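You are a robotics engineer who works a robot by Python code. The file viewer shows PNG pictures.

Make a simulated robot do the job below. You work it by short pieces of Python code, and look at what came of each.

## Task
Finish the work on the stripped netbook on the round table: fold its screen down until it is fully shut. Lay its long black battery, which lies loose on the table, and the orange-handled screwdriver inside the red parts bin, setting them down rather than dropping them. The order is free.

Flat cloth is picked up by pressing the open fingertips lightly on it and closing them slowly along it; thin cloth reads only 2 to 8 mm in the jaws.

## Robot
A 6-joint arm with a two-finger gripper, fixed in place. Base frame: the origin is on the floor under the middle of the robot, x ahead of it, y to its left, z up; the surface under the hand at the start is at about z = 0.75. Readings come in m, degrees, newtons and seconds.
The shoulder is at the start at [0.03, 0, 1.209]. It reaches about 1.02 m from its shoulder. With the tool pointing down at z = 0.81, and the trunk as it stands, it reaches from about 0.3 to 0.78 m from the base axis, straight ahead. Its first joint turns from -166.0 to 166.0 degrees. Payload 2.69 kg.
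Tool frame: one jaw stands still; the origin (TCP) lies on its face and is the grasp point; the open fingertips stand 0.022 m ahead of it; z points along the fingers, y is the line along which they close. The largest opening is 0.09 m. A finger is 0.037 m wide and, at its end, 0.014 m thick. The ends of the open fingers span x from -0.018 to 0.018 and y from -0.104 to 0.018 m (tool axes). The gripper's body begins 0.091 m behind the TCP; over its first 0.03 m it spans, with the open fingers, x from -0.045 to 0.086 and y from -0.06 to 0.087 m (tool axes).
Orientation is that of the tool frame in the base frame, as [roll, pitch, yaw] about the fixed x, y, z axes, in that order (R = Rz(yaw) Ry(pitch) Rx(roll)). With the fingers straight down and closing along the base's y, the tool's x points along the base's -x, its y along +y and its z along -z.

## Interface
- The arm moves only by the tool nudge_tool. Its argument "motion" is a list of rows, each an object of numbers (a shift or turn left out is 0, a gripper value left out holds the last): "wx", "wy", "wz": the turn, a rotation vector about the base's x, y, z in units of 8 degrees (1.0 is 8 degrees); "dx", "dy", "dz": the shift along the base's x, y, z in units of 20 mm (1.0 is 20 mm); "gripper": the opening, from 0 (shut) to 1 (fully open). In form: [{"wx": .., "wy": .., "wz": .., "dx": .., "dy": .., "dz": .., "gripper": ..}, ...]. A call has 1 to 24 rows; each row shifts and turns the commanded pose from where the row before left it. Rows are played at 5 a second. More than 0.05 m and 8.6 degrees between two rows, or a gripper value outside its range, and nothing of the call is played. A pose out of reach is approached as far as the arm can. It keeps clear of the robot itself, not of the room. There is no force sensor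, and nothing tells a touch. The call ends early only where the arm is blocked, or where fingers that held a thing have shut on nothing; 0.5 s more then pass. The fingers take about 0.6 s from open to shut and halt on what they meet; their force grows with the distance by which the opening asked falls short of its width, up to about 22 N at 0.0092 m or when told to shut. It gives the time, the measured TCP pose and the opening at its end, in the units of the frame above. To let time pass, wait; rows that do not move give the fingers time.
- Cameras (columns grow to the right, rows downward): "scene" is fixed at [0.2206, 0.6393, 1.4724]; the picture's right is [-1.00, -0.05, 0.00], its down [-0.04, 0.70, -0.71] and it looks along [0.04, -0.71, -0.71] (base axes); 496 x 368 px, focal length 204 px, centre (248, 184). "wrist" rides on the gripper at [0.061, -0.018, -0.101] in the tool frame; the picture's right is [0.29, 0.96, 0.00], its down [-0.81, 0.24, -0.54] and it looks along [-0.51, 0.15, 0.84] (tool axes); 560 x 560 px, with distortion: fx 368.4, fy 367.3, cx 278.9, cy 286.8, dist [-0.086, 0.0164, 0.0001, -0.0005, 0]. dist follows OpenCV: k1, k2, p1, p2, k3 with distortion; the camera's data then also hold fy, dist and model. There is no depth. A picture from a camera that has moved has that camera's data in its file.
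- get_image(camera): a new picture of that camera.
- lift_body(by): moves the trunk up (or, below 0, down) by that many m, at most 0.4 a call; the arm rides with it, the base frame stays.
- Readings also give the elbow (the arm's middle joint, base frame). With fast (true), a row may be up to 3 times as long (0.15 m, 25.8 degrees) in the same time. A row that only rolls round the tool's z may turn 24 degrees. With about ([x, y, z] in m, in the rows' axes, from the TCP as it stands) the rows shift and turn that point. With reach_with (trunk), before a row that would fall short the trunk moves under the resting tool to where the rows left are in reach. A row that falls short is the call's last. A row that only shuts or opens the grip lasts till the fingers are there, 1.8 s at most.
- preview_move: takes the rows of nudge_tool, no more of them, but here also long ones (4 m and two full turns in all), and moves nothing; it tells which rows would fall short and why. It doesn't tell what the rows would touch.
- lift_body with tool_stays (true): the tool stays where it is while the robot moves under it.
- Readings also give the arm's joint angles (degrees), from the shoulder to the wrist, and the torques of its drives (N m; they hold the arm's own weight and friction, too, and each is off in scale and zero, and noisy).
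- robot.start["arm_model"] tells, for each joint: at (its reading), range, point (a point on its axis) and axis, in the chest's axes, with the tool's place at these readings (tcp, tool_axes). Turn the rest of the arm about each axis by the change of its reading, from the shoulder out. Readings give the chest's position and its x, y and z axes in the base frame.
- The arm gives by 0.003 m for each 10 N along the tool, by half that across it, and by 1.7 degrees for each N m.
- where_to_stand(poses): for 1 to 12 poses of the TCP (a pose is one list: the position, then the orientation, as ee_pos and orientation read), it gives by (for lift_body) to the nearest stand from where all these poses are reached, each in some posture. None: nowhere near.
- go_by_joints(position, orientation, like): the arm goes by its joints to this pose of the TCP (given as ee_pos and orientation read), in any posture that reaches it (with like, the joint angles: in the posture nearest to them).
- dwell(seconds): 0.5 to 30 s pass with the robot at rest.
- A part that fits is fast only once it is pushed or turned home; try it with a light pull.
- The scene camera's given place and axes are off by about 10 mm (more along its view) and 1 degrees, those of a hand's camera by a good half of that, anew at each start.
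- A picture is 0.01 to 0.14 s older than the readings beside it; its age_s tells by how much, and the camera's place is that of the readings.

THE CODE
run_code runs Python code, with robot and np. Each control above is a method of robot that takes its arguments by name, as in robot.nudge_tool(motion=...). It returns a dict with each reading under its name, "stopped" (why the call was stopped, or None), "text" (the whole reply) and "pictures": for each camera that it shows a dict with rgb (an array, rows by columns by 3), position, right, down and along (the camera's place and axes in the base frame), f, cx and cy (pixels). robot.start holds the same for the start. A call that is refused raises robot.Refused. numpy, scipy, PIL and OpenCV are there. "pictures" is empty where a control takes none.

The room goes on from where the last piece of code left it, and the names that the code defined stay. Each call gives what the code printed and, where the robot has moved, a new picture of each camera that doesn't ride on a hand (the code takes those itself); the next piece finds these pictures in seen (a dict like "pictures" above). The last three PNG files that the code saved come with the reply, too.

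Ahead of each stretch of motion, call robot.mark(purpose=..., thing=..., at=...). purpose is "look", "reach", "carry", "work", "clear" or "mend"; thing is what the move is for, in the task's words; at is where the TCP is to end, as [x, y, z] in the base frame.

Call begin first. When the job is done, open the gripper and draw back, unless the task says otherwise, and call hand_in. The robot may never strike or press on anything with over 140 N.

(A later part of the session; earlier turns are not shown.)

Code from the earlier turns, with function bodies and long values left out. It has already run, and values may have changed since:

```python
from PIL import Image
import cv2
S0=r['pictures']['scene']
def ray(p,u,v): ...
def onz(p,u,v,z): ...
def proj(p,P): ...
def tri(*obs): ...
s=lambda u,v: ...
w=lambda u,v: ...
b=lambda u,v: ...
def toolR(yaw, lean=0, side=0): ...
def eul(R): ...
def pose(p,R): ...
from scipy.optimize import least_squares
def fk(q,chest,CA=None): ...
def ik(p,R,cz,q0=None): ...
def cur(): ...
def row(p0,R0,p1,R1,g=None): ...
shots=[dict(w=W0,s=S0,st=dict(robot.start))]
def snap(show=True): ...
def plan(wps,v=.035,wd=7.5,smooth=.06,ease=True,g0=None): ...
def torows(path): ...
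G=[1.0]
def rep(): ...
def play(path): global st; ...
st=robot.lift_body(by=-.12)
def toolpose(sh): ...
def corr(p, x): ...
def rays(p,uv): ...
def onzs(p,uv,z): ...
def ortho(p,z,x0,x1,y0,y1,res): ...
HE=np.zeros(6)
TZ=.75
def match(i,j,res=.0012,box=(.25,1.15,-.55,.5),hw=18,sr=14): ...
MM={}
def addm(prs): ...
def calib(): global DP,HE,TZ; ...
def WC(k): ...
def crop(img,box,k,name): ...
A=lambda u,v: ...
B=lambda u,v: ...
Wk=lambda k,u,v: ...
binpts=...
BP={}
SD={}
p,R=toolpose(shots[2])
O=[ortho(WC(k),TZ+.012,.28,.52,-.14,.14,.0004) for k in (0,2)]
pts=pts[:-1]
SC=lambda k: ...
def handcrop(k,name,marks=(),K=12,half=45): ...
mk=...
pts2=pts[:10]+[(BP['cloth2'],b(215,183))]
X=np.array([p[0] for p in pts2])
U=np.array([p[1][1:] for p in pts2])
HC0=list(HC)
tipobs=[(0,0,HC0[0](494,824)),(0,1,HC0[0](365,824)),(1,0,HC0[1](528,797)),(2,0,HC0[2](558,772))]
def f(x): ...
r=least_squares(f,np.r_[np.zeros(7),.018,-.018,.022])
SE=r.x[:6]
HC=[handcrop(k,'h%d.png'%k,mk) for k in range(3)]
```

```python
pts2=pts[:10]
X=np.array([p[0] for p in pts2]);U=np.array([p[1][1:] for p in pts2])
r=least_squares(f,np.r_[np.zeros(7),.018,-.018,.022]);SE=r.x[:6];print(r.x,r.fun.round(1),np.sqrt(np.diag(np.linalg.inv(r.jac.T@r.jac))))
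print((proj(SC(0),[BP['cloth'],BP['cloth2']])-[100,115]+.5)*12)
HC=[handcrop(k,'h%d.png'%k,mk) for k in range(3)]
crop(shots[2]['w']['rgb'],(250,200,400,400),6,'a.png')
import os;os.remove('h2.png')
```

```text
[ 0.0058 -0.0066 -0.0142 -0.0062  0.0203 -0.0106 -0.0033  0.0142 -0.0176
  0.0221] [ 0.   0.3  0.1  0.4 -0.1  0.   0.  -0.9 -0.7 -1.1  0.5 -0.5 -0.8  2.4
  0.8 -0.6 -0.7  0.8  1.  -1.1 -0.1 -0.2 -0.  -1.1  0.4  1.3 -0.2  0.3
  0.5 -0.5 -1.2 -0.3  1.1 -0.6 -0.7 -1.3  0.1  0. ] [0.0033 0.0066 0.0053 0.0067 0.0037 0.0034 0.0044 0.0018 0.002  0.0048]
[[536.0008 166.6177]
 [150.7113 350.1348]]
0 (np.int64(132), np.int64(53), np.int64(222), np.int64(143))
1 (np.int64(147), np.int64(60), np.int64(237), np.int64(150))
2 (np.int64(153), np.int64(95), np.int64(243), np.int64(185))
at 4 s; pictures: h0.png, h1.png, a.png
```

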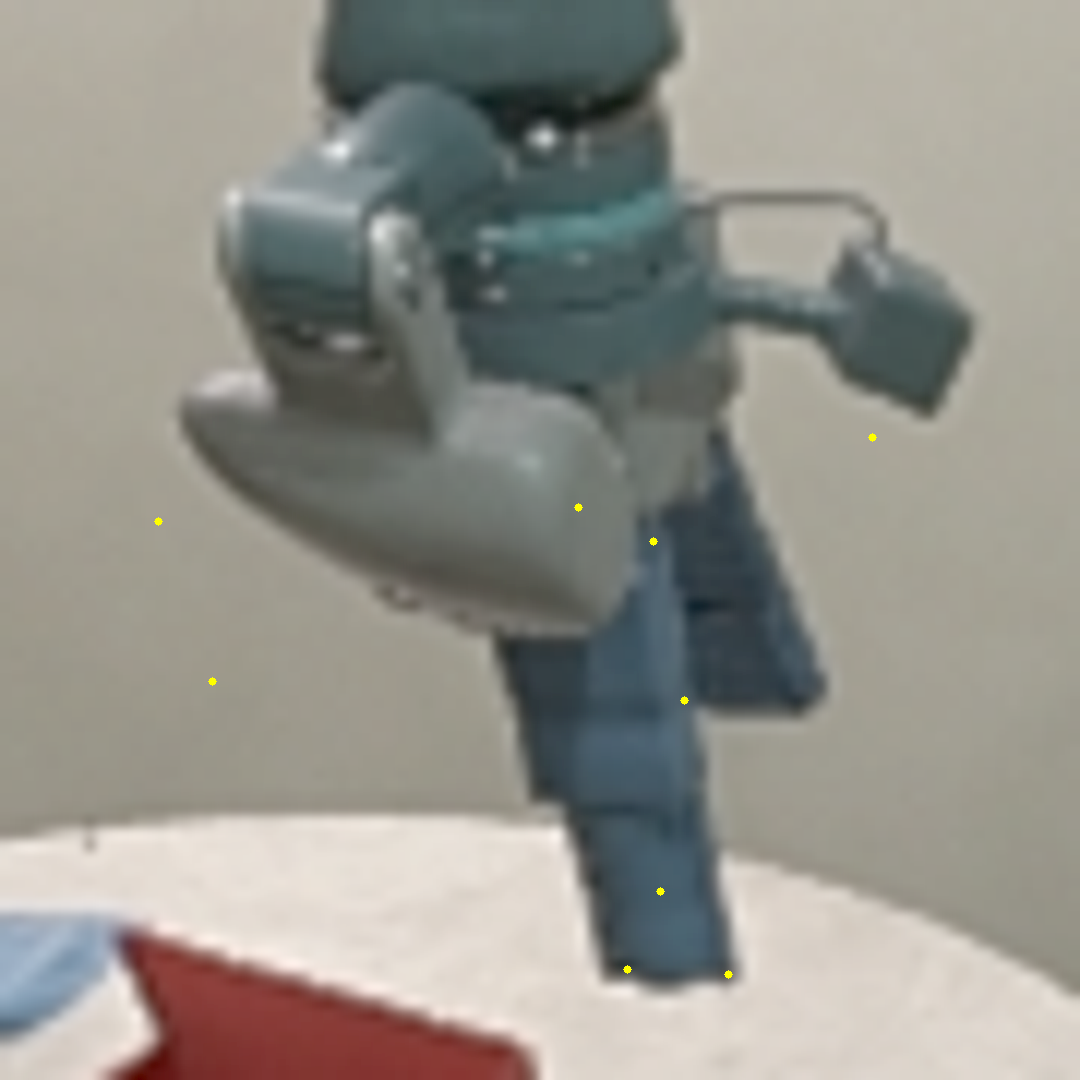

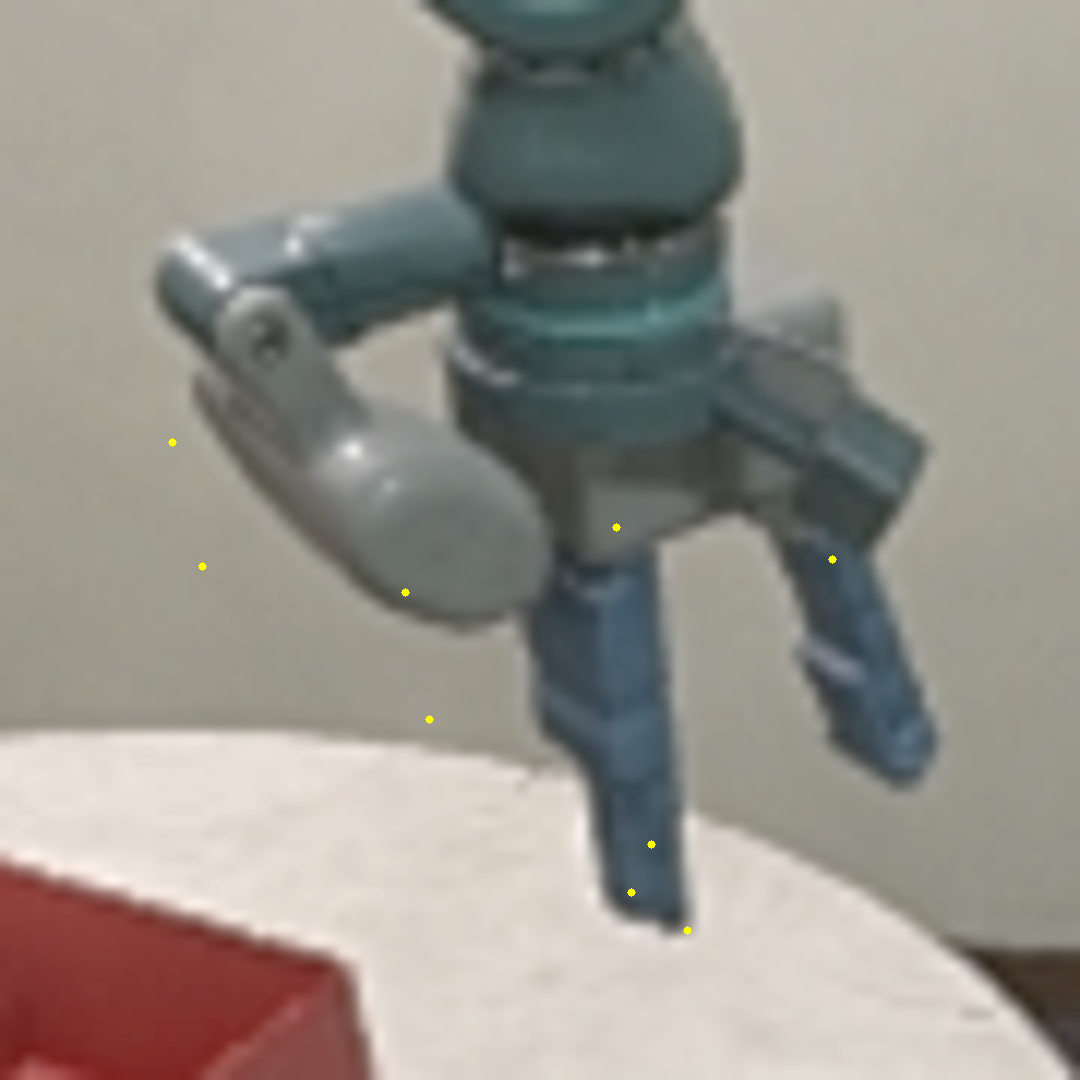

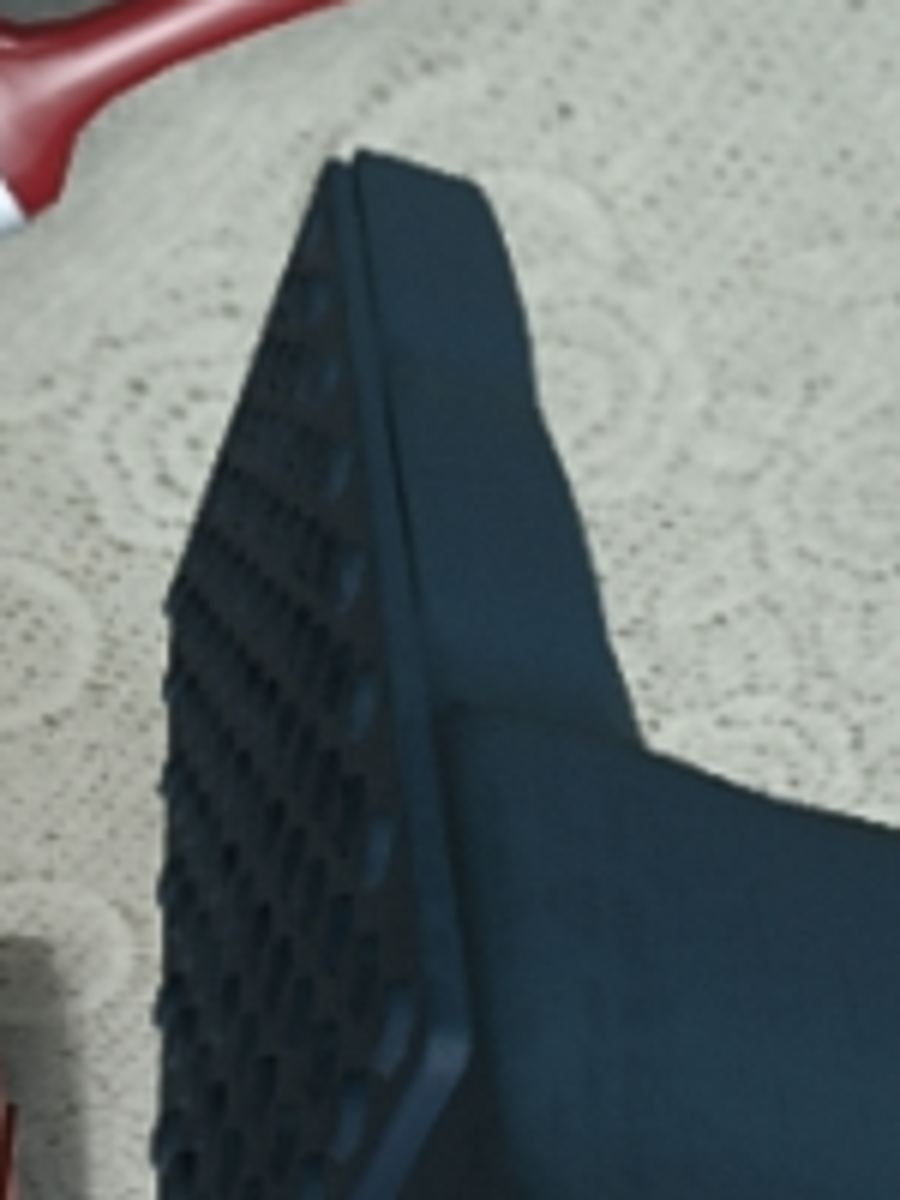

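```python
FT=np.array([[328,160],[167,603],[432,1040]])/6+[250,200]-.5
FT=np.r_[FT,[[551/2-.5,915/2-.5]]]
def calib():
    global HE,TZ,DP
    n=len(shots)
    def f(x):
        cs=[corr(corr(shots[k]['w'],x[11+6*k:17+6*k]),x[:6]) for k in range(n)];r=[]
        for (i,j),(ua,ub) in MM.items():
            r.append(((onzs(cs[i],ua,x[6])-onzs(cs[j],ub,x[6]))[:,:2]/.0005).ravel())
        r=np.concatenate(r);r=np.sign(r)*np.sqrt(np.log1p(r*r))
        hw,y1,y2,zb=x[7:11];p,R=toolpose(shots[2])
        F=np.array([[hw,y1,.0212],[-hw,y1,.0212],[hw,y2,zb],[-hw,y2,zb]])
        rf=(proj(corr(shots[2]['w'],x[:6]),p+F@R.T)-FT)/np.array([[1.5],[1.5],[4],[6]])
        return np.r_[r,rf.ravel(),x[:3]/.005,x[3:6]/.01,(x[6]-.75)/.01,(x[11:].reshape(n,6)/([.0004]*3+[.0012]*3)).ravel()]
    r=least_squares(f,np.r_[HE,TZ,.017,.002,.001,-.05,np.zeros(6*n)],x_scale=.001)
    HE=r.x[:6];TZ=r.x[6];DP=r.x[11:].reshape(n,6)
    print('\nHE',HE,'TZ',TZ,'finger',r.x[7:11],'rms',np.std(r.fun),'sd',np.sqrt(np.diag(np.linalg.inv(r.jac.T@r.jac)))[:7])
calib()
def TC(k):
    p,R=toolpose(shots[k]);c=dict(SC(k));c['position']=R.T@(c['position']-p)
    for n in ('right','down','along'):c[n]=R.T@c[n]
    return c
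for n,a,b_ in [('pivot',(405,275),(268,338)),('end',(597,540),(470,560)),('camlow',(932,415),(862,552)),('camout',(973,322),(926,450))]:
    print(n,*tri((TC(0),*HC[0](*a)),(TC(1),*HC[1](*b_))))
for uv in [(460,632),(520,615),(552,560),(400,608),(385,530),(500,470)]:
    o,d=ray(TC(1),*HC[1](*uv));print(uv,o+d*(.042-o[0])/d[0])
for l,sd in [(0,0),(6,0),(6,3),(6,5),(4,3)]:
    print(l,sd,ik(np.array([.369,-.03,.777]),toolR(103,l,sd),1.088,st['joint angles']))
Bt=lambda u,v:(WC(0),u/10+85-.5,v/10+290-.5)
for uv,z in [((103,212),.023),((305,163),.023),((803,957),.023),((637,990),.023),((340,104),0),((838,893),0)]:
    print(onz(*Bt(*uv),TZ+z))
```

```text
HE [-0.0005 -0.0019  0.0045  0.0008 -0.0061 -0.0053] TZ 0.7518054396925287 finger [ 0.0159  0.0012  0.0014 -0.0466] rms 0.19219065822253845 sd [0.001  0.0006 0.0021 0.0018 0.0054 0.0071 0.0026]
pivot [ 0.0125  0.089  -0.1644] [0.0003, 0.0003]
end [ 0.0233  0.057  -0.1091] [0.001, 0.001]
camlow [ 0.0747 -0.0155 -0.1081] [0.0009, 0.0009]
camout [ 0.0811 -0.0308 -0.1259] [0.005, 0.005]
(460, 632) [ 0.042   0.0738 -0.1062]
(520, 615) [ 0.042   0.058  -0.1048]
(552, 560) [ 0.042   0.0477 -0.1145]
(400, 608) [ 0.042   0.0873 -0.1164]
(385, 530) [ 0.042   0.0875 -0.134 ]
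(500, 470) [ 0.042   0.0577 -0.1381]
0 0 (array([  5.1,  37.5,   0. , 139.1,  -0.2,   3.4,  72.1]), np.float64(0.0))
6 0 (array([  1.1,  37.5,   0. , 140.1, -81.6,   5.9, 157.4]), np.float64(0.0))
6 3 (array([  1.6,  37.3,   0. , 142. ,  53.4,  -6.3,  22.1]), np.float64(0.0))
6 5 (array([  2. ,  37.3,   0. , 143.3,  33.3,  -8.3,  42. ]), np.float64(0.0))
4 3 (array([  3. ,  37.2,   0. , 141.7,  45.9,  -4.2,  28.2]), np.float64(0.0))
[ 0.7969 -0.0984  0.7748]
[ 0.7753 -0.0642  0.7748]
[0.9452 0.0426 0.7748]
[0.9657 0.0114 0.7748]
[ 0.7796 -0.0664  0.7518]
[0.9508 0.0446 0.7518]
at 4 s; pictures: none, as the robot has not moved
```

```python
sdobs={'tip':((563,71),(616,35),(628,26)),'neck':((426,64),(494,136),(466,162)),'butt':((252,56),(361,247),(295,308))}
for n,o in sdobs.items():
    SD[n],e=tri(*[Wk(k,*o[k]) for k in range(3)]);print(n,SD[n],e)
ax=SD['tip']-SD['butt'];ax[2]=0;ax/=np.linalg.norm(ax);yaw=np.degrees(np.arctan2(ax[1],ax[0]));print(yaw)
Rg=toolR(yaw,3,-2);ny=toolR(yaw)[:,1]
hc=SD['butt']+.048*ax
pg=hc+.0155*ny;pg[2]=TZ+.022+.004;print(pg,ik(pg,Rg,1.088,st['joint angles']))
path=plan([(pg+[0,0,.075],Rg,.55)])
print(robot.preview_move(motion=torows(path+[(pg,Rg,.55)]))['text'])
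robot.mark(purpose='reach',thing='orange-handled screwdriver',at=pg.tolist())
play(path);snap()
```

```text
tip [0.3233 0.0941 0.7642] [0.0005, 0.0005, 0.0001]
neck [0.3422 0.0151 0.7606] [0.0002, 0.0001, 0.0003]
butt [ 0.3648 -0.085   0.7625] [0.0016, 0.0016, 0.0001]
103.05838511432808
[ 0.3691 -0.0348  0.7778] (array([  3.5,  37.6,   0. , 138.4, -34.1,   6.2, 107.3]), np.float64(0.0))
every row is in reach
{'stopped': None, 'clock': 6.4, 'ee_pos': [0.3676, -0.0342, 0.8519], 'orientation': [-177.7, 3.3, 102.9], 'grip_width': 0.0484, 'joint angles': [3.4, 24.6, 0.0, 140.2, -12.8, 16.8, 86.1], 'joint torques': [-0.34, -16.3, -0.4, -4.5, -0.15, 0.03, 0.26], 'chest position': [0.0024, 0.0005, 1.0887]}
at 6 s; pictures: scene, w3.png
```

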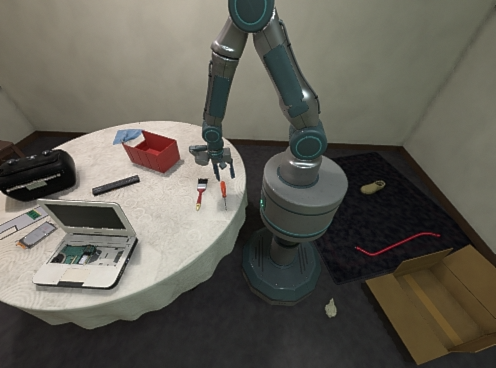

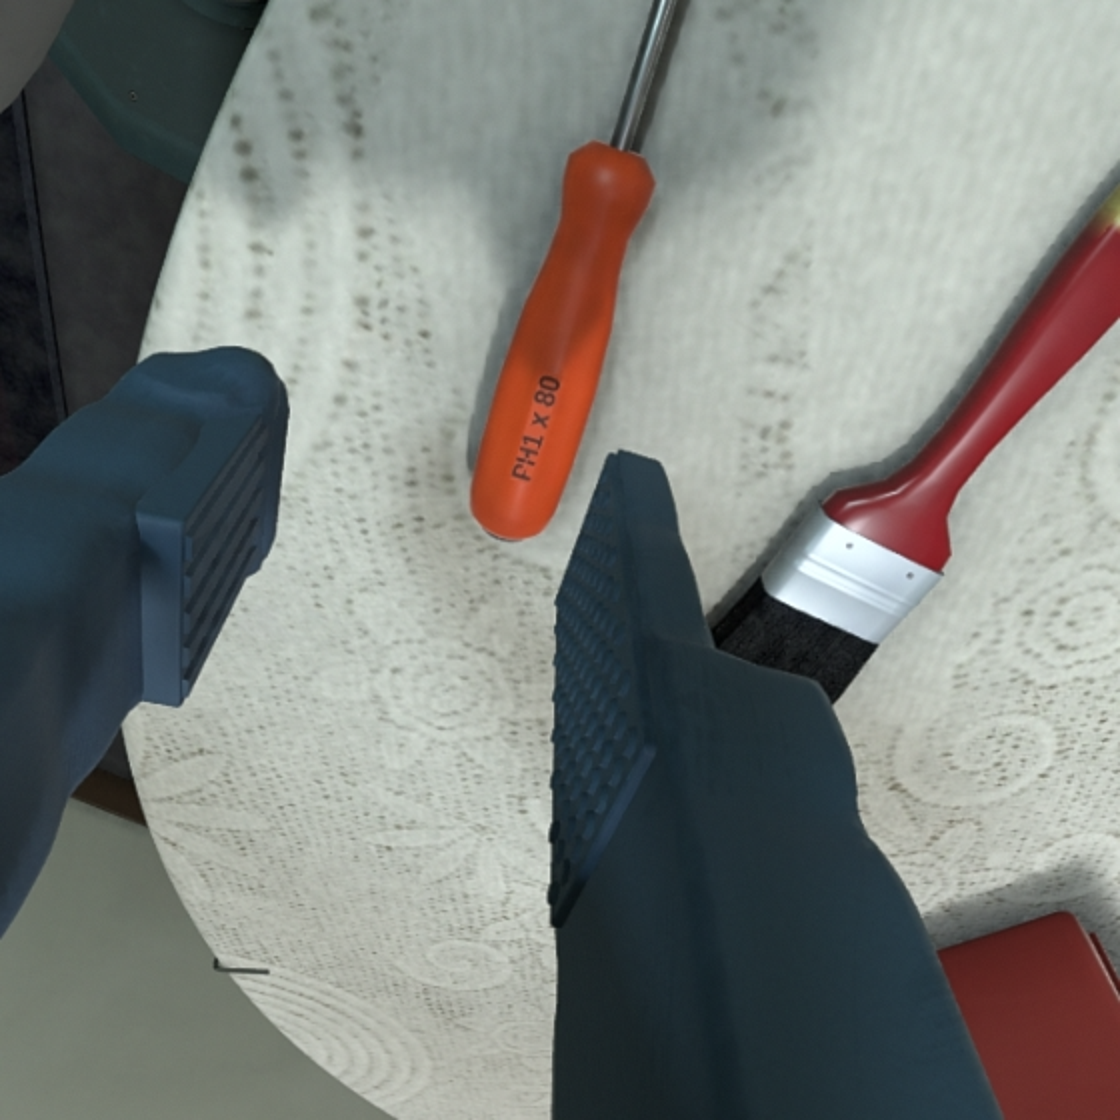

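```python
addm([(0,3),(1,3),(2,3)]);calib()
p,R=toolpose(shots[3])
def intool(k,u,v,x=None,y=None,z=None):
    p,R=toolpose(shots[k]);o,d=ray(*Wk(k,u,v));o=R.T@(o-p);d=R.T@d
    i,val=[(i,a) for i,a in enumerate((x,y,z)) if a is not None][0]
    return o+d*(val-o[i])/d[i]
for k,uv,x in [(3,(283,392),.016),(3,(184,519),.016),(3,(181,705),-.016),(3,(260,571),-.016),(3,(240,348),.017),(2,(100,374),.016),(2,(26,492),.016),(2,(48,688),-.016)]:
    print(k,uv,intool(k,*uv,x=x))
for uv in [(494,390),(596,400),(518,325),(612,335),(472,500),(558,510),(505,538),(622,148)]:
    q=onz(*Wk(3,*uv),TZ+.0115);print(q,(q-pg)@ax,(q-pg)@ny)
print(tri(Wk(3,622,148),Wk(2,466,162),Wk(1,494,136),Wk(0,426,64)))
HC.append(handcrop(3,'h3.png',mk,K=16,half=34))
```

```text
(0, 3) 0; (1, 3) 10; (2, 3) 0; 
HE [-0.0017 -0.0024  0.0073  0.0009 -0.0053 -0.0096] TZ 0.7494336806743127 finger [ 0.0155 -0.0001  0.0003 -0.045 ] rms 0.21920430259865134 sd [0.0008 0.0006 0.0016 0.0016 0.0051 0.0065 0.002 ]
3 (283, 392) [ 0.016  -0.0491  0.0041]
3 (184, 519) [ 0.016  -0.0468 -0.0319]
3 (181, 705) [-0.016  -0.0493 -0.0254]
3 (260, 571) [-0.016  -0.0502  0.0061]
3 (240, 348) [ 0.017  -0.0586  0.0133]
2 (100, 374) [ 0.016  -0.0706 -0.0035]
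2 (26, 492) [ 0.016  -0.062  -0.0329]
2 (48, 688) [-0.016  -0.0653 -0.0278]
[ 0.3456 -0.0502  0.7609] -0.009755771950322819 -0.026361019510100513
[ 0.3696 -0.039   0.7609] -0.004211871518565512 -0.0005135852155588831
[ 0.3431 -0.0322  0.7609] 0.008377818303493066 -0.024762201110422703
[ 0.3642 -0.0225  0.7609] 0.0130487595832785 -0.0020429415319367654
[ 0.355  -0.0825  0.7609] -0.04334222487810035 -0.024516918349018958
[ 0.3774 -0.0725  0.7609] -0.0386585380803685 -0.0004791129760211793
[ 0.3688 -0.0888  0.7609] -0.0526173950635561 -0.012464014188594134
[0.3443 0.0138 0.7609] 0.05291582741795388 -0.013224661619818105
(array([0.3436, 0.0139, 0.7642]), [0.0006, 0.0005, 0.0004, 0.0001])
3 (np.int64(177), np.int64(127), np.int64(245), np.int64(195))
at 6 s; pictures: h3.png
```

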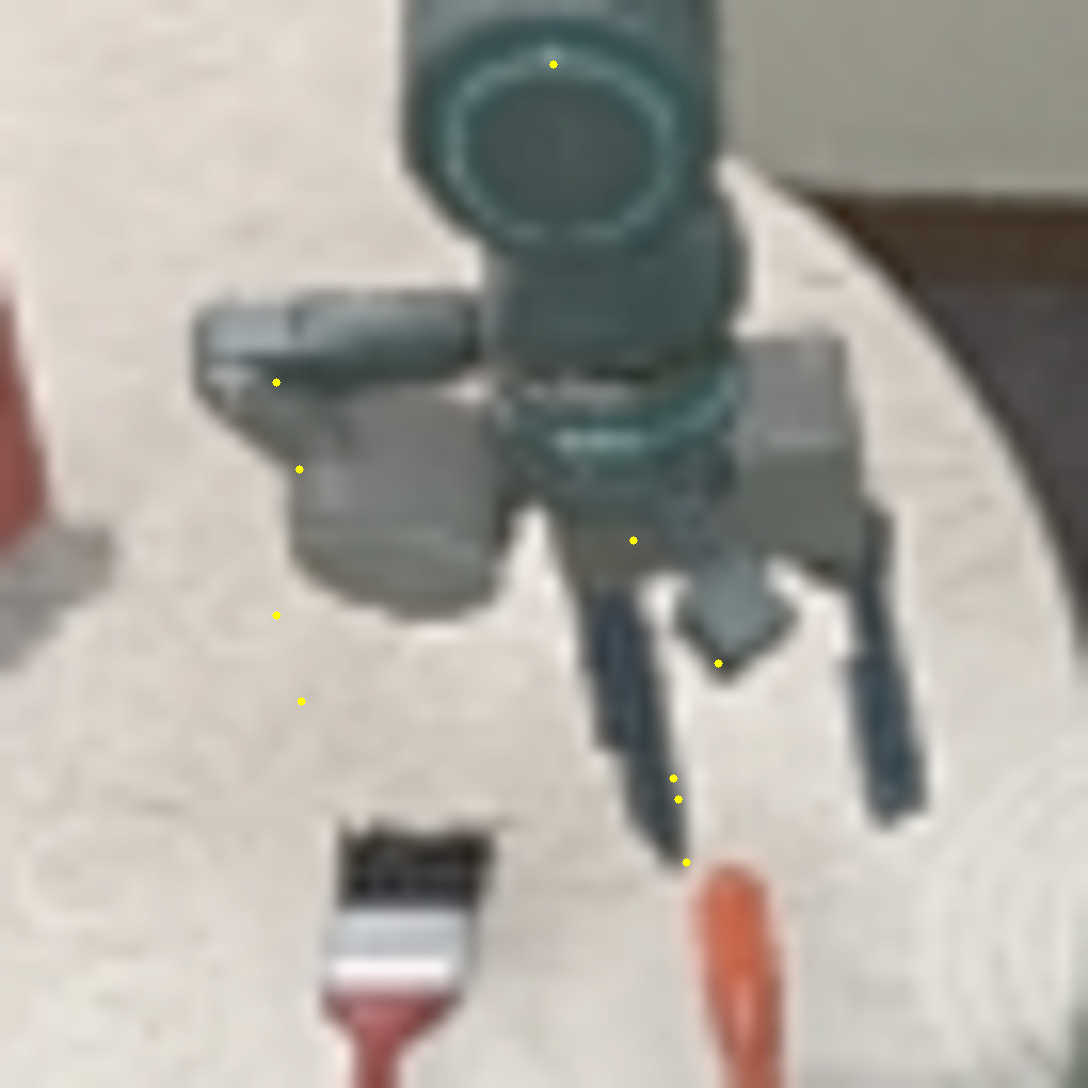

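```python
for uv in [(680,870),(885,828),(922,812),(868,812),(850,662),(880,512),(850,585),(845,440),(430,618),(492,592),(300,560),(600,745),(565,570)]:
    o,d=ray(TC(3),*HC[3](*uv));x=.042 if uv[0]<500 else .015;print(uv,o+d*(x-o[0])/d[0])
I=shots[3]['w']['rgb'];I=(255*(I/255.)**.6).astype(np.uint8)
crop(I,(20,160,170,370),6,'a.png')
I=shots[2]['w']['rgb'];I=(255*(I/255.)**.6).astype(np.uint8)
crop(I,(0,145,100,355),6,'b.png')
```

```text
(680, 870) [0.015  0.002  0.0223]
(885, 828) [ 0.015  -0.0577  0.0162]
(922, 812) [ 0.015  -0.0688  0.0116]
(868, 812) [ 0.015  -0.0534  0.0086]
(850, 662) [ 0.015  -0.0527 -0.0513]
(880, 512) [ 0.015  -0.0646 -0.1036]
(850, 585) [ 0.015  -0.0549 -0.0794]
(845, 440) [ 0.015  -0.0573 -0.1292]
(430, 618) [ 0.042   0.0513 -0.111 ]
(492, 592) [ 0.042   0.035  -0.1171]
(300, 560) [ 0.042   0.0785 -0.1351]
(600, 745) [ 0.015   0.0177 -0.0321]
(565, 570) [ 0.015   0.0181 -0.0971]
at 6 s; pictures: a.png, b.png
```

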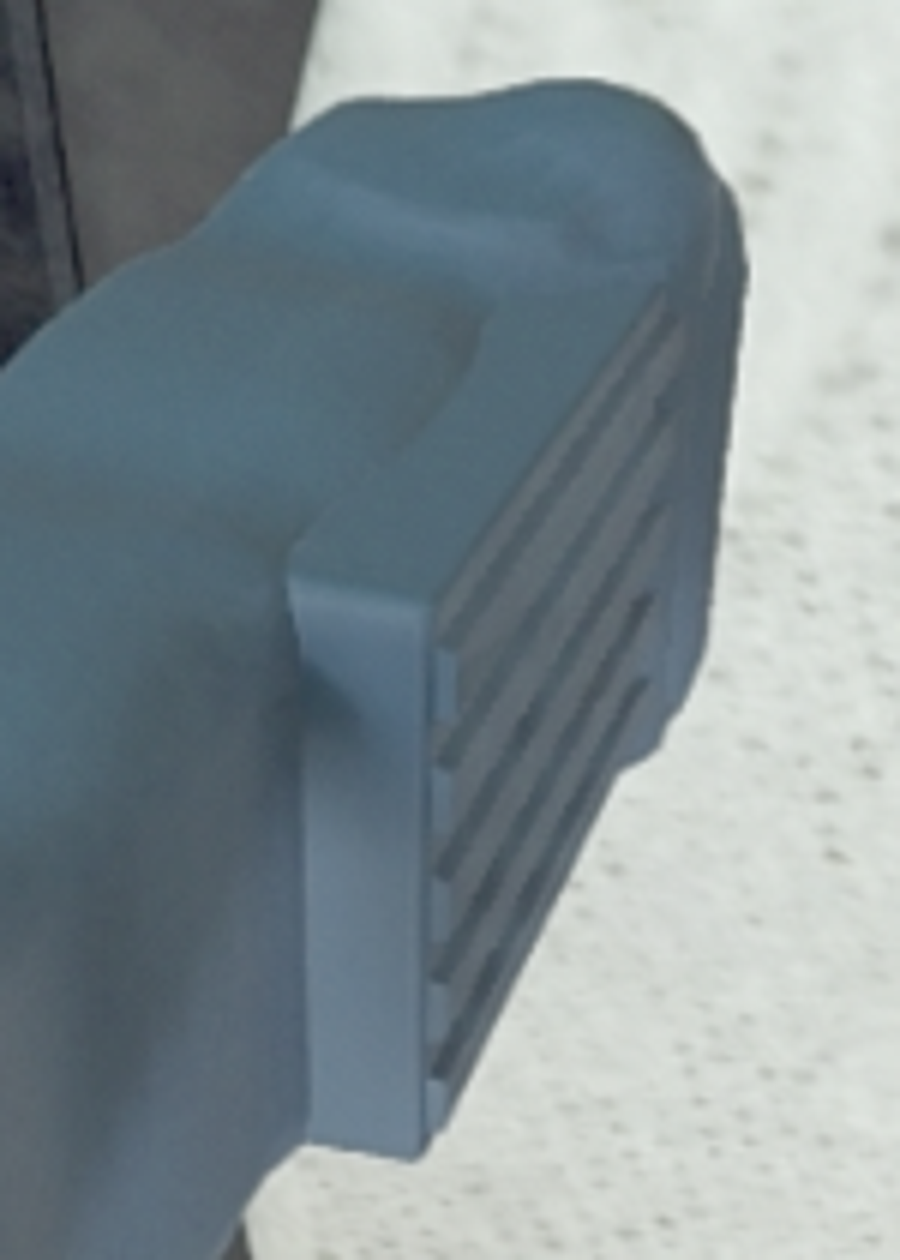

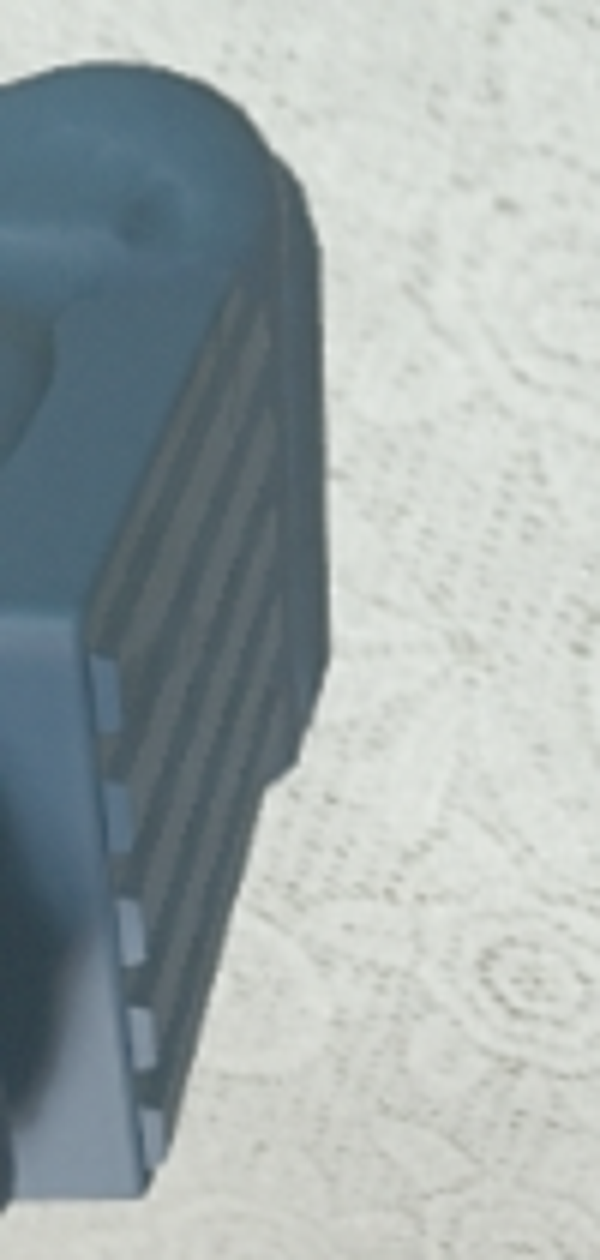

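```python
pg2=pg+.002*ny-.003*ax;pg2[2]=.775;Rg=toolR(yaw,2,-1.5)
print(ik(pg2,Rg,1.088,st['joint angles']))
robot.mark(purpose='reach',thing='orange-handled screwdriver',at=pg2.tolist())
play(plan([(pg2,Rg,.45)],v=.016));snap()
```

```text
(array([  4.7,  38.1,   0. , 137.9, -26.5,   5.4,  98.7]), np.float64(0.0))
{'stopped': None, 'clock': 8.2, 'ee_pos': [0.3708, -0.0382, 0.7779], 'orientation': [-178.6, 1.8, 103.3], 'grip_width': 0.0391, 'joint angles': [5.0, 37.4, 0.0, 138.5, -23.1, 5.4, 94.9], 'joint torques': [-0.66, -18.75, 0.01, -2.52, -0.12, 0.05, 0.28], 'chest position': [0.0029, -0.0011, 1.0878]}
at 8 s; pictures: scene, w4.png
```

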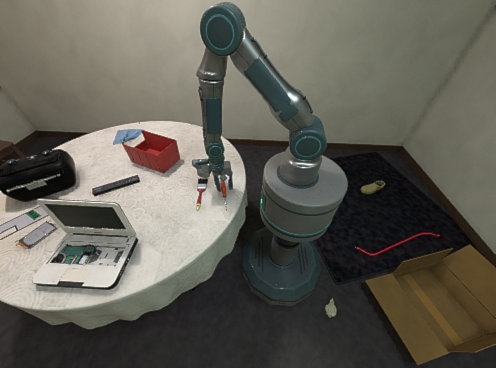

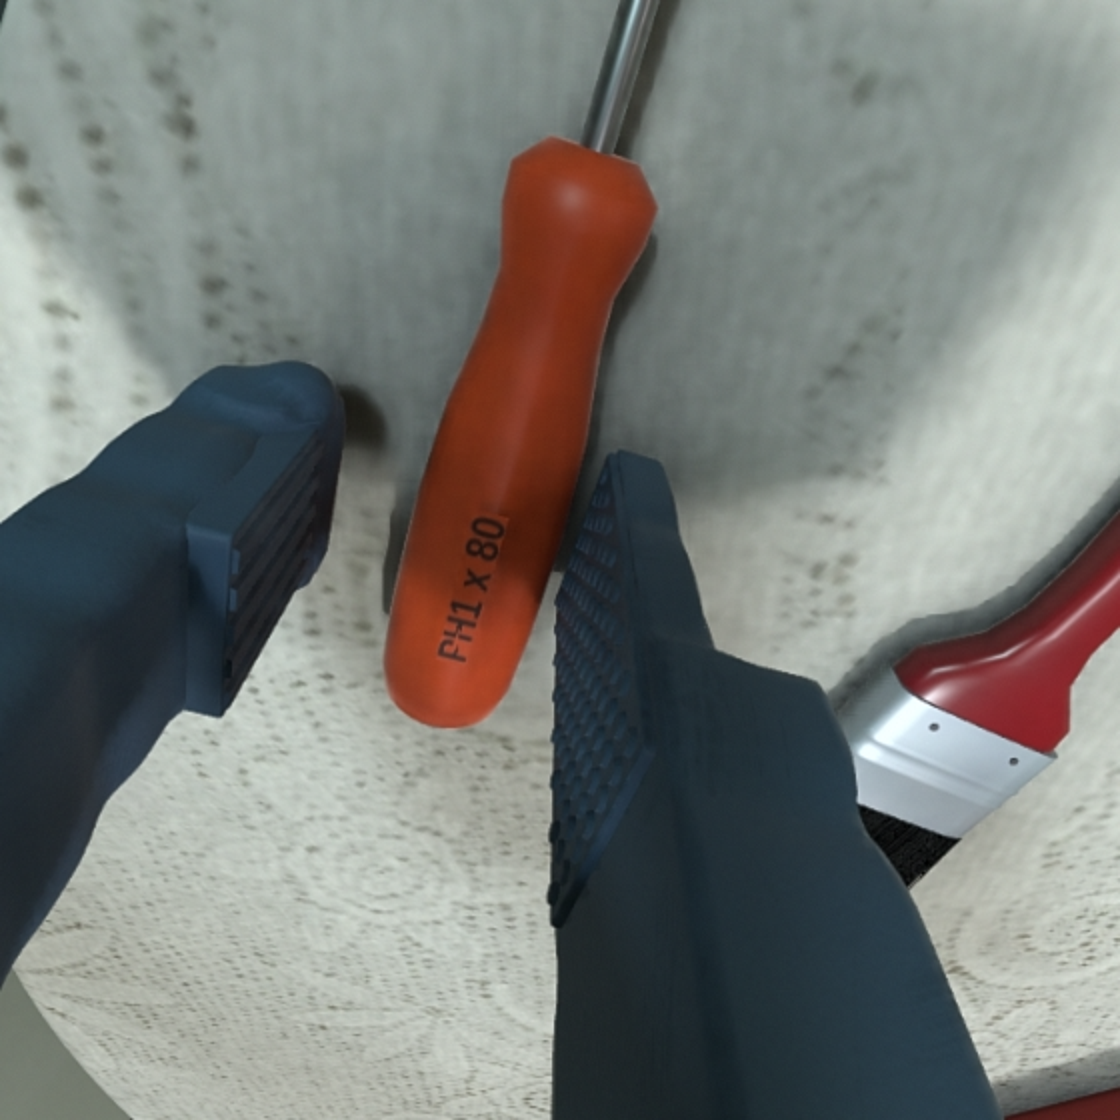

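```python
def match(i,j,res=.0012,box=(.25,1.15,-.55,.5),hw=18,sr=8,thr=.65,lo=85):
    a,b=corr(shots[i]['w'],HE),corr(shots[j]['w'],HE)
    A,B=[ortho(p,TZ,*box,res) for p in (a,b)]
    ok=[(I.min(2)>lo)&(np.ptp(I.astype(int),axis=2)<35) for I in (A,B)]
    A,B=[np.log(cv2.cvtColor(I,cv2.COLOR_RGB2GRAY).astype('f4')+20) for I in (A,B)]
    A,B=[cv2.GaussianBlur(I,(0,0),1.)-cv2.GaussianBlur(I,(0,0),3.5) for I in (A,B)]
    out=[];m=hw+sr
    for r in range(m,A.shape[0]-m,24):
        for c in range(m,A.shape[1]-m,24):
            if ok[0][r-m:r+m,c-m:c+m].mean()<.995 or ok[1][r-m:r+m,c-m:c+m].mean()<.995: continue
            M=cv2.matchTemplate(B[r-m:r+m+1,c-m:c+m+1],A[r-hw:r+hw+1,c-hw:c+hw+1],cv2.TM_CCOEFF_NORMED)
            _,mx,_,(u,v)=cv2.minMaxLoc(M)
            if mx<thr or min(u,v)<1 or max(u,v)>=2*sr: continue
            du=.5*(M[v,u-1]-M[v,u+1])/(M[v,u-1]-2*mx+M[v,u+1]);dv=.5*(M[v-1,u]-M[v+1,u])/(M[v-1,u]-2*mx+M[v+1,u])
            out.append([box[0]+c*res,box[3]-r*res,TZ,box[0]+(c+u+du-sr)*res,box[3]-(r+v+dv-sr)*res,TZ])
    if len(out)<4: return None
    out=np.array(out);return proj(a,out[:,:3]),proj(b,out[:,3:])
def addm(prs,**k):
    for i,j in prs:
        m=match(i,j,**k)
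        if m is not None: MM[i,j]=m
        print((i,j),0 if m is None else len(m[0]),end='; ')
addm([(3,4),(2,4),(2,3)],res=.0007,box=(.22,.6,-.35,.15));calib();print(DP)
print(tri(Wk(4,934,727),Wk(3,849,545)),tri(Wk(4,1013,761),Wk(3,910,575)),tri(Wk(4,599,148),Wk(3,622,148),Wk(2,466,162),Wk(0,426,64)))
```

```text
(3, 4) 87; (2, 4) 34; (2, 3) 64; 
HE [-0.0017 -0.0028  0.0069 -0.0012 -0.0081 -0.0059] TZ 0.7517721034944584 finger [ 0.0156 -0.0004  0.0001 -0.0451] rms 0.21252769841840918 sd [0.0007 0.0005 0.0015 0.001  0.0042 0.0059 0.0016]
[[-0.     -0.0004 -0.0002  0.0015  0.0002 -0.0007]
 [ 0.0004 -0.0002  0.0003 -0.0001 -0.0005  0.0007]
 [-0.0001  0.0011 -0.     -0.0007  0.0012 -0.    ]
 [-0.0005 -0.0002 -0.0004  0.0001 -0.0008 -0.0007]
 [ 0.0002 -0.0003  0.0004 -0.0008 -0.0002  0.0007]]
(array([ 0.4509, -0.0372,  0.7658]), [0.0, 0.0]) (array([ 0.4731, -0.0358,  0.7654]), [0.0001, 0.0001]) (array([0.3432, 0.0136, 0.7628]), [0.0009, 0.0007, 0.0003, 0.0003])
at 8 s; pictures: none, as the robot has not moved
```

```python
st=robot.nudge_tool(motion=[dict(dz=-.11,dx=-.04,gripper=.40),dict(gripper=.33),dict(gripper=.22),dict(gripper=0.)]);G[0]=0;rep();snap()
```

```text
{'stopped': None, 'clock': 10.0, 'ee_pos': [0.371, -0.0383, 0.775], 'orientation': [-178.5, 2.2, 103.2], 'grip_width': 0.0245, 'joint angles': [4.6, 37.7, 0.0, 138.5, -29.1, 5.0, 101.3], 'joint torques': [0.15, -18.47, 0.1, -1.69, -0.05, -0.14, 0.22], 'chest position': [0.003, -0.0011, 1.0877]}
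at 10 s; pictures: scene, w5.png
```

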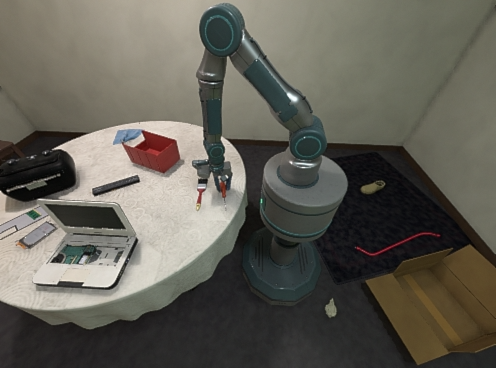

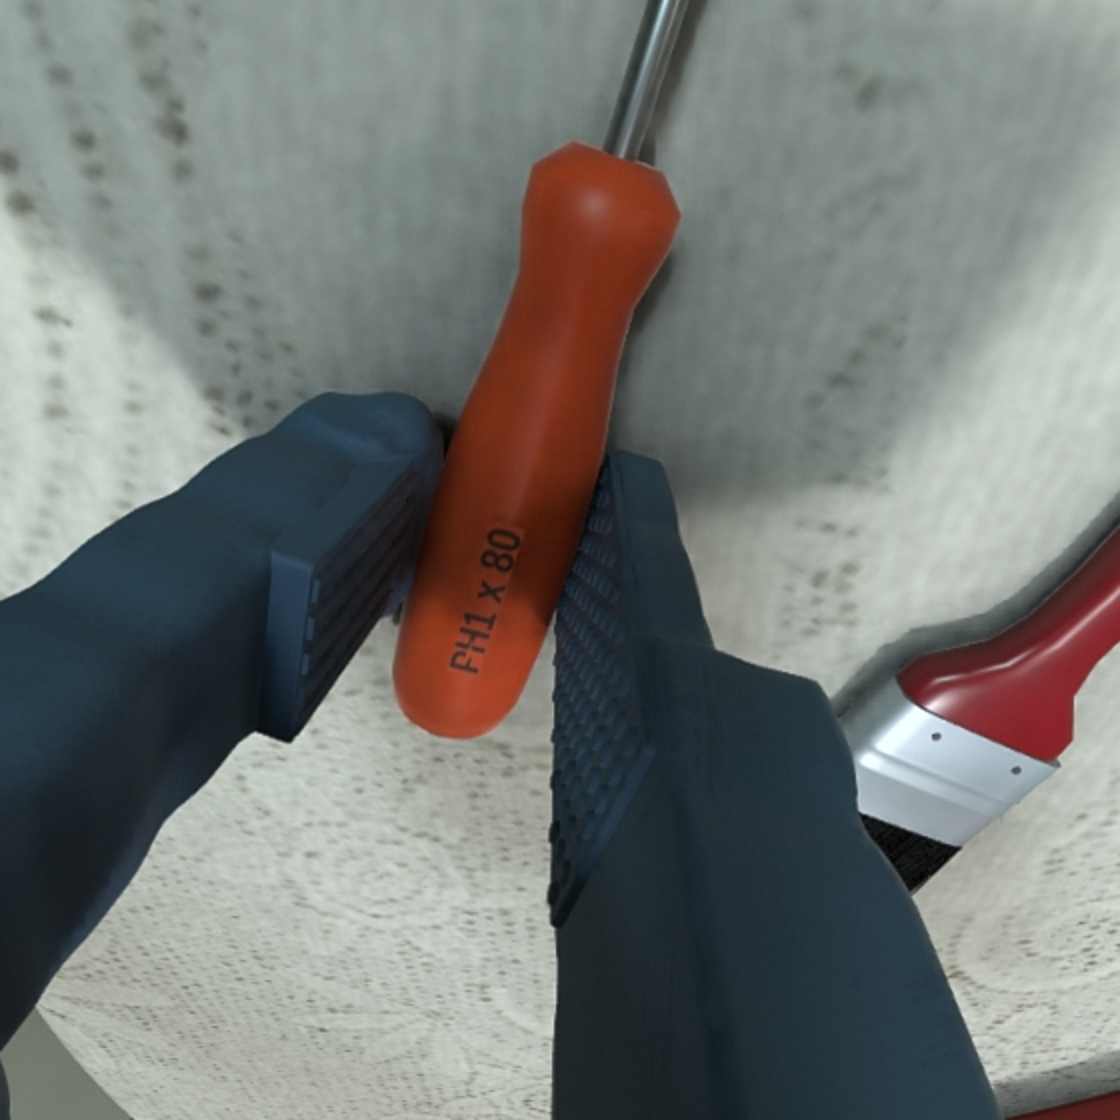

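```python
for n,(a,b_) in binpts.items():
    BP[n],e=tri(A(*a),B(*b_))
def setbin():
    global bo,bu,bv,byaw,RIM,BM
    bo=(BP['rearL top']+BP['rearR top'])/2;bu=(BP['frontL top']+BP['frontR top'])/2-bo;L=np.linalg.norm(bu);bu[2]=0;bu/=np.linalg.norm(bu)
    RIM=np.mean([BP[k][2] for k in BP if 'top' in k]);bo[2]=0;bv=np.cross([0,0,1],bu);byaw=np.degrees(np.arctan2(bu[1],bu[0]));BM=np.stack([bu,bv,[0,0,1]],1)
    print('bin',bo,byaw,L,RIM)
    for k in BP: print(k,(BP[k]-bo)@BM)
setbin()
inb=lambda u,v,z:bo+BM@[u,v,z]
pS,RS=cur()
robot.mark(purpose='carry',thing='orange-handled screwdriver',at=inb(.155,.046,.781).tolist())
play(plan([(pS+[.003,-.001,.035],toolR(yaw,2,-2))],v=.018));snap()
```

```text
bin [ 0.6553 -0.2006  0.    ] -21.384055653887902 0.23093737392076216 0.876448293531052
rearR bot [ 0.0011 -0.0692  0.7555]
rearL bot [0.0026 0.0695 0.7547]
rearR top [-0.0004 -0.0734  0.8774]
rearL top [0.0004 0.0734 0.876 ]
frontR top [ 0.2308 -0.0733  0.8766]
frontL top [0.2311 0.0733 0.8758]
floor R [ 0.222  -0.0673  0.7598]
lipR [ 0.2306 -0.063   0.8206]
kinkR [ 0.2372 -0.067   0.7796]
cloth [ 0.4191 -0.2283  0.7521]
cloth2 [ 0.4595 -0.0053  0.7525]
{'stopped': None, 'clock': 11.0, 'ee_pos': [0.3739, -0.0387, 0.8102], 'orientation': [-177.9, 2.1, 103.1], 'grip_width': 0.0245, 'joint angles': [4.7, 32.0, 0.0, 138.7, -13.5, 10.8, 85.5], 'joint torques': [0.3, -17.94, -0.12, -3.68, -0.01, 0.02, 0.21], 'chest position': [0.0027, -0.0011, 1.0878]}
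at 11 s; pictures: scene, w6.png
```

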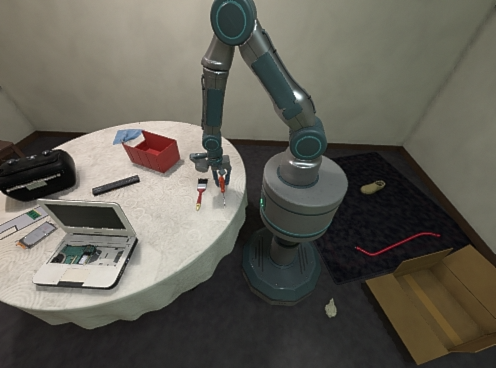

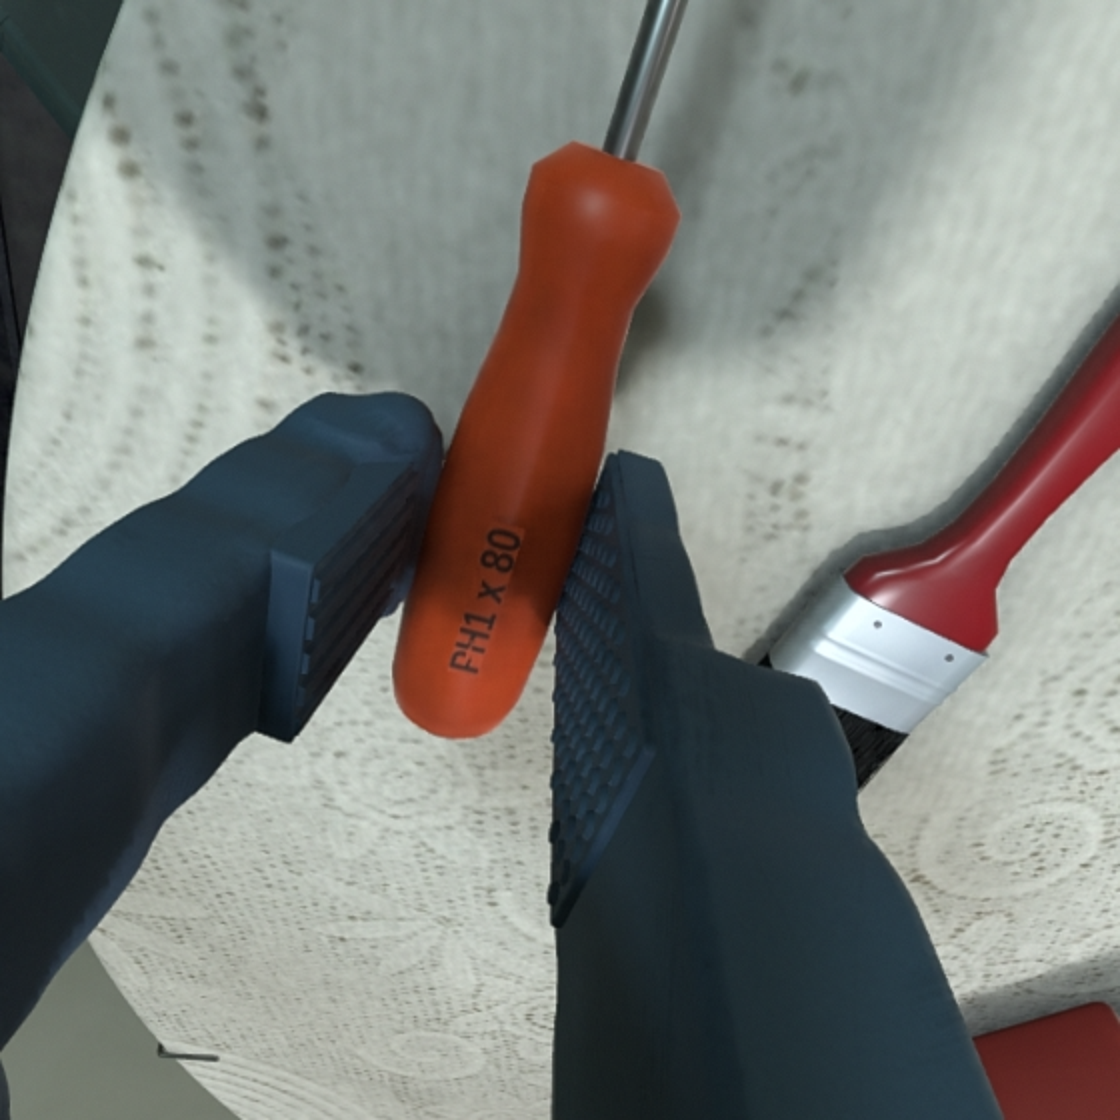

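```python
Rb=toolR(byaw+180+1.5,8,8)
for z,cz in ((.93,1.088),(.784,1.088),(.784,1.03)): print(ik(inb(.155,.042,z),Rb,cz))
path=plan([([.43,-.07,.90],toolR(118,4,0)),([.62,-.16,.965],toolR(150,8,5)),(inb(.15,.042,.95),toolR(byaw+181.5,10,8)),(inb(.155,.042,.925),toolR(byaw+181.5,9,8))],v=.032)
print(len(path),robot.preview_move(motion=torows(path))['text'])
print(np.array([(q-bo)@BM for q,_,_ in path]))
play(path);snap()
```

```text
(array([17.8, 76.2,  0. , 17.3,  7.8, 78.2,  1.6]), np.float64(0.0))
(array([17.8, 86.4,  0. , 18.2,  8.2, 67.2, -0. ]), np.float64(0.0))
(array([17.8, 79.5,  0. , 23.8,  8.2, 68.5,  0.2]), np.float64(0.0))
19 every row is in reach
[[-0.3122  0.047   0.8227]
 [-0.2943  0.0445  0.8476]
 [-0.2756  0.0421  0.8714]
 [-0.2543  0.0398  0.8917]
 [-0.229   0.0377  0.9065]
 [-0.2008  0.0356  0.9172]
 [-0.1716  0.0335  0.9266]
 [-0.1423  0.0315  0.9357]
 [-0.1129  0.0295  0.9447]
 [-0.0834  0.0278  0.9531]
 [-0.0537  0.027   0.9592]
 [-0.0236  0.0277  0.9615]
 [ 0.0069  0.0298  0.9606]
 [ 0.0375  0.0323  0.9585]
 [ 0.0681  0.0349  0.9561]
 [ 0.0981  0.0375  0.9531]
 [ 0.1252  0.0398  0.9468]
 [ 0.1463  0.0414  0.9337]
 [ 0.155   0.042   0.925 ]]
{'stopped': None, 'clock': 15.2, 'ee_pos': [0.8187, -0.2208, 0.9228], 'orientation': [171.7, 8.5, 158.9], 'grip_width': 0.0245, 'joint angles': [17.9, 72.7, 0.0, 25.0, 8.1, 73.2, 0.8], 'joint torques': [-0.01, -35.78, -0.08, -10.29, 0.05, -0.43, 0.2], 'chest position': [0.0057, -0.0008, 1.0883]}
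at 15 s; pictures: scene, w7.png
```

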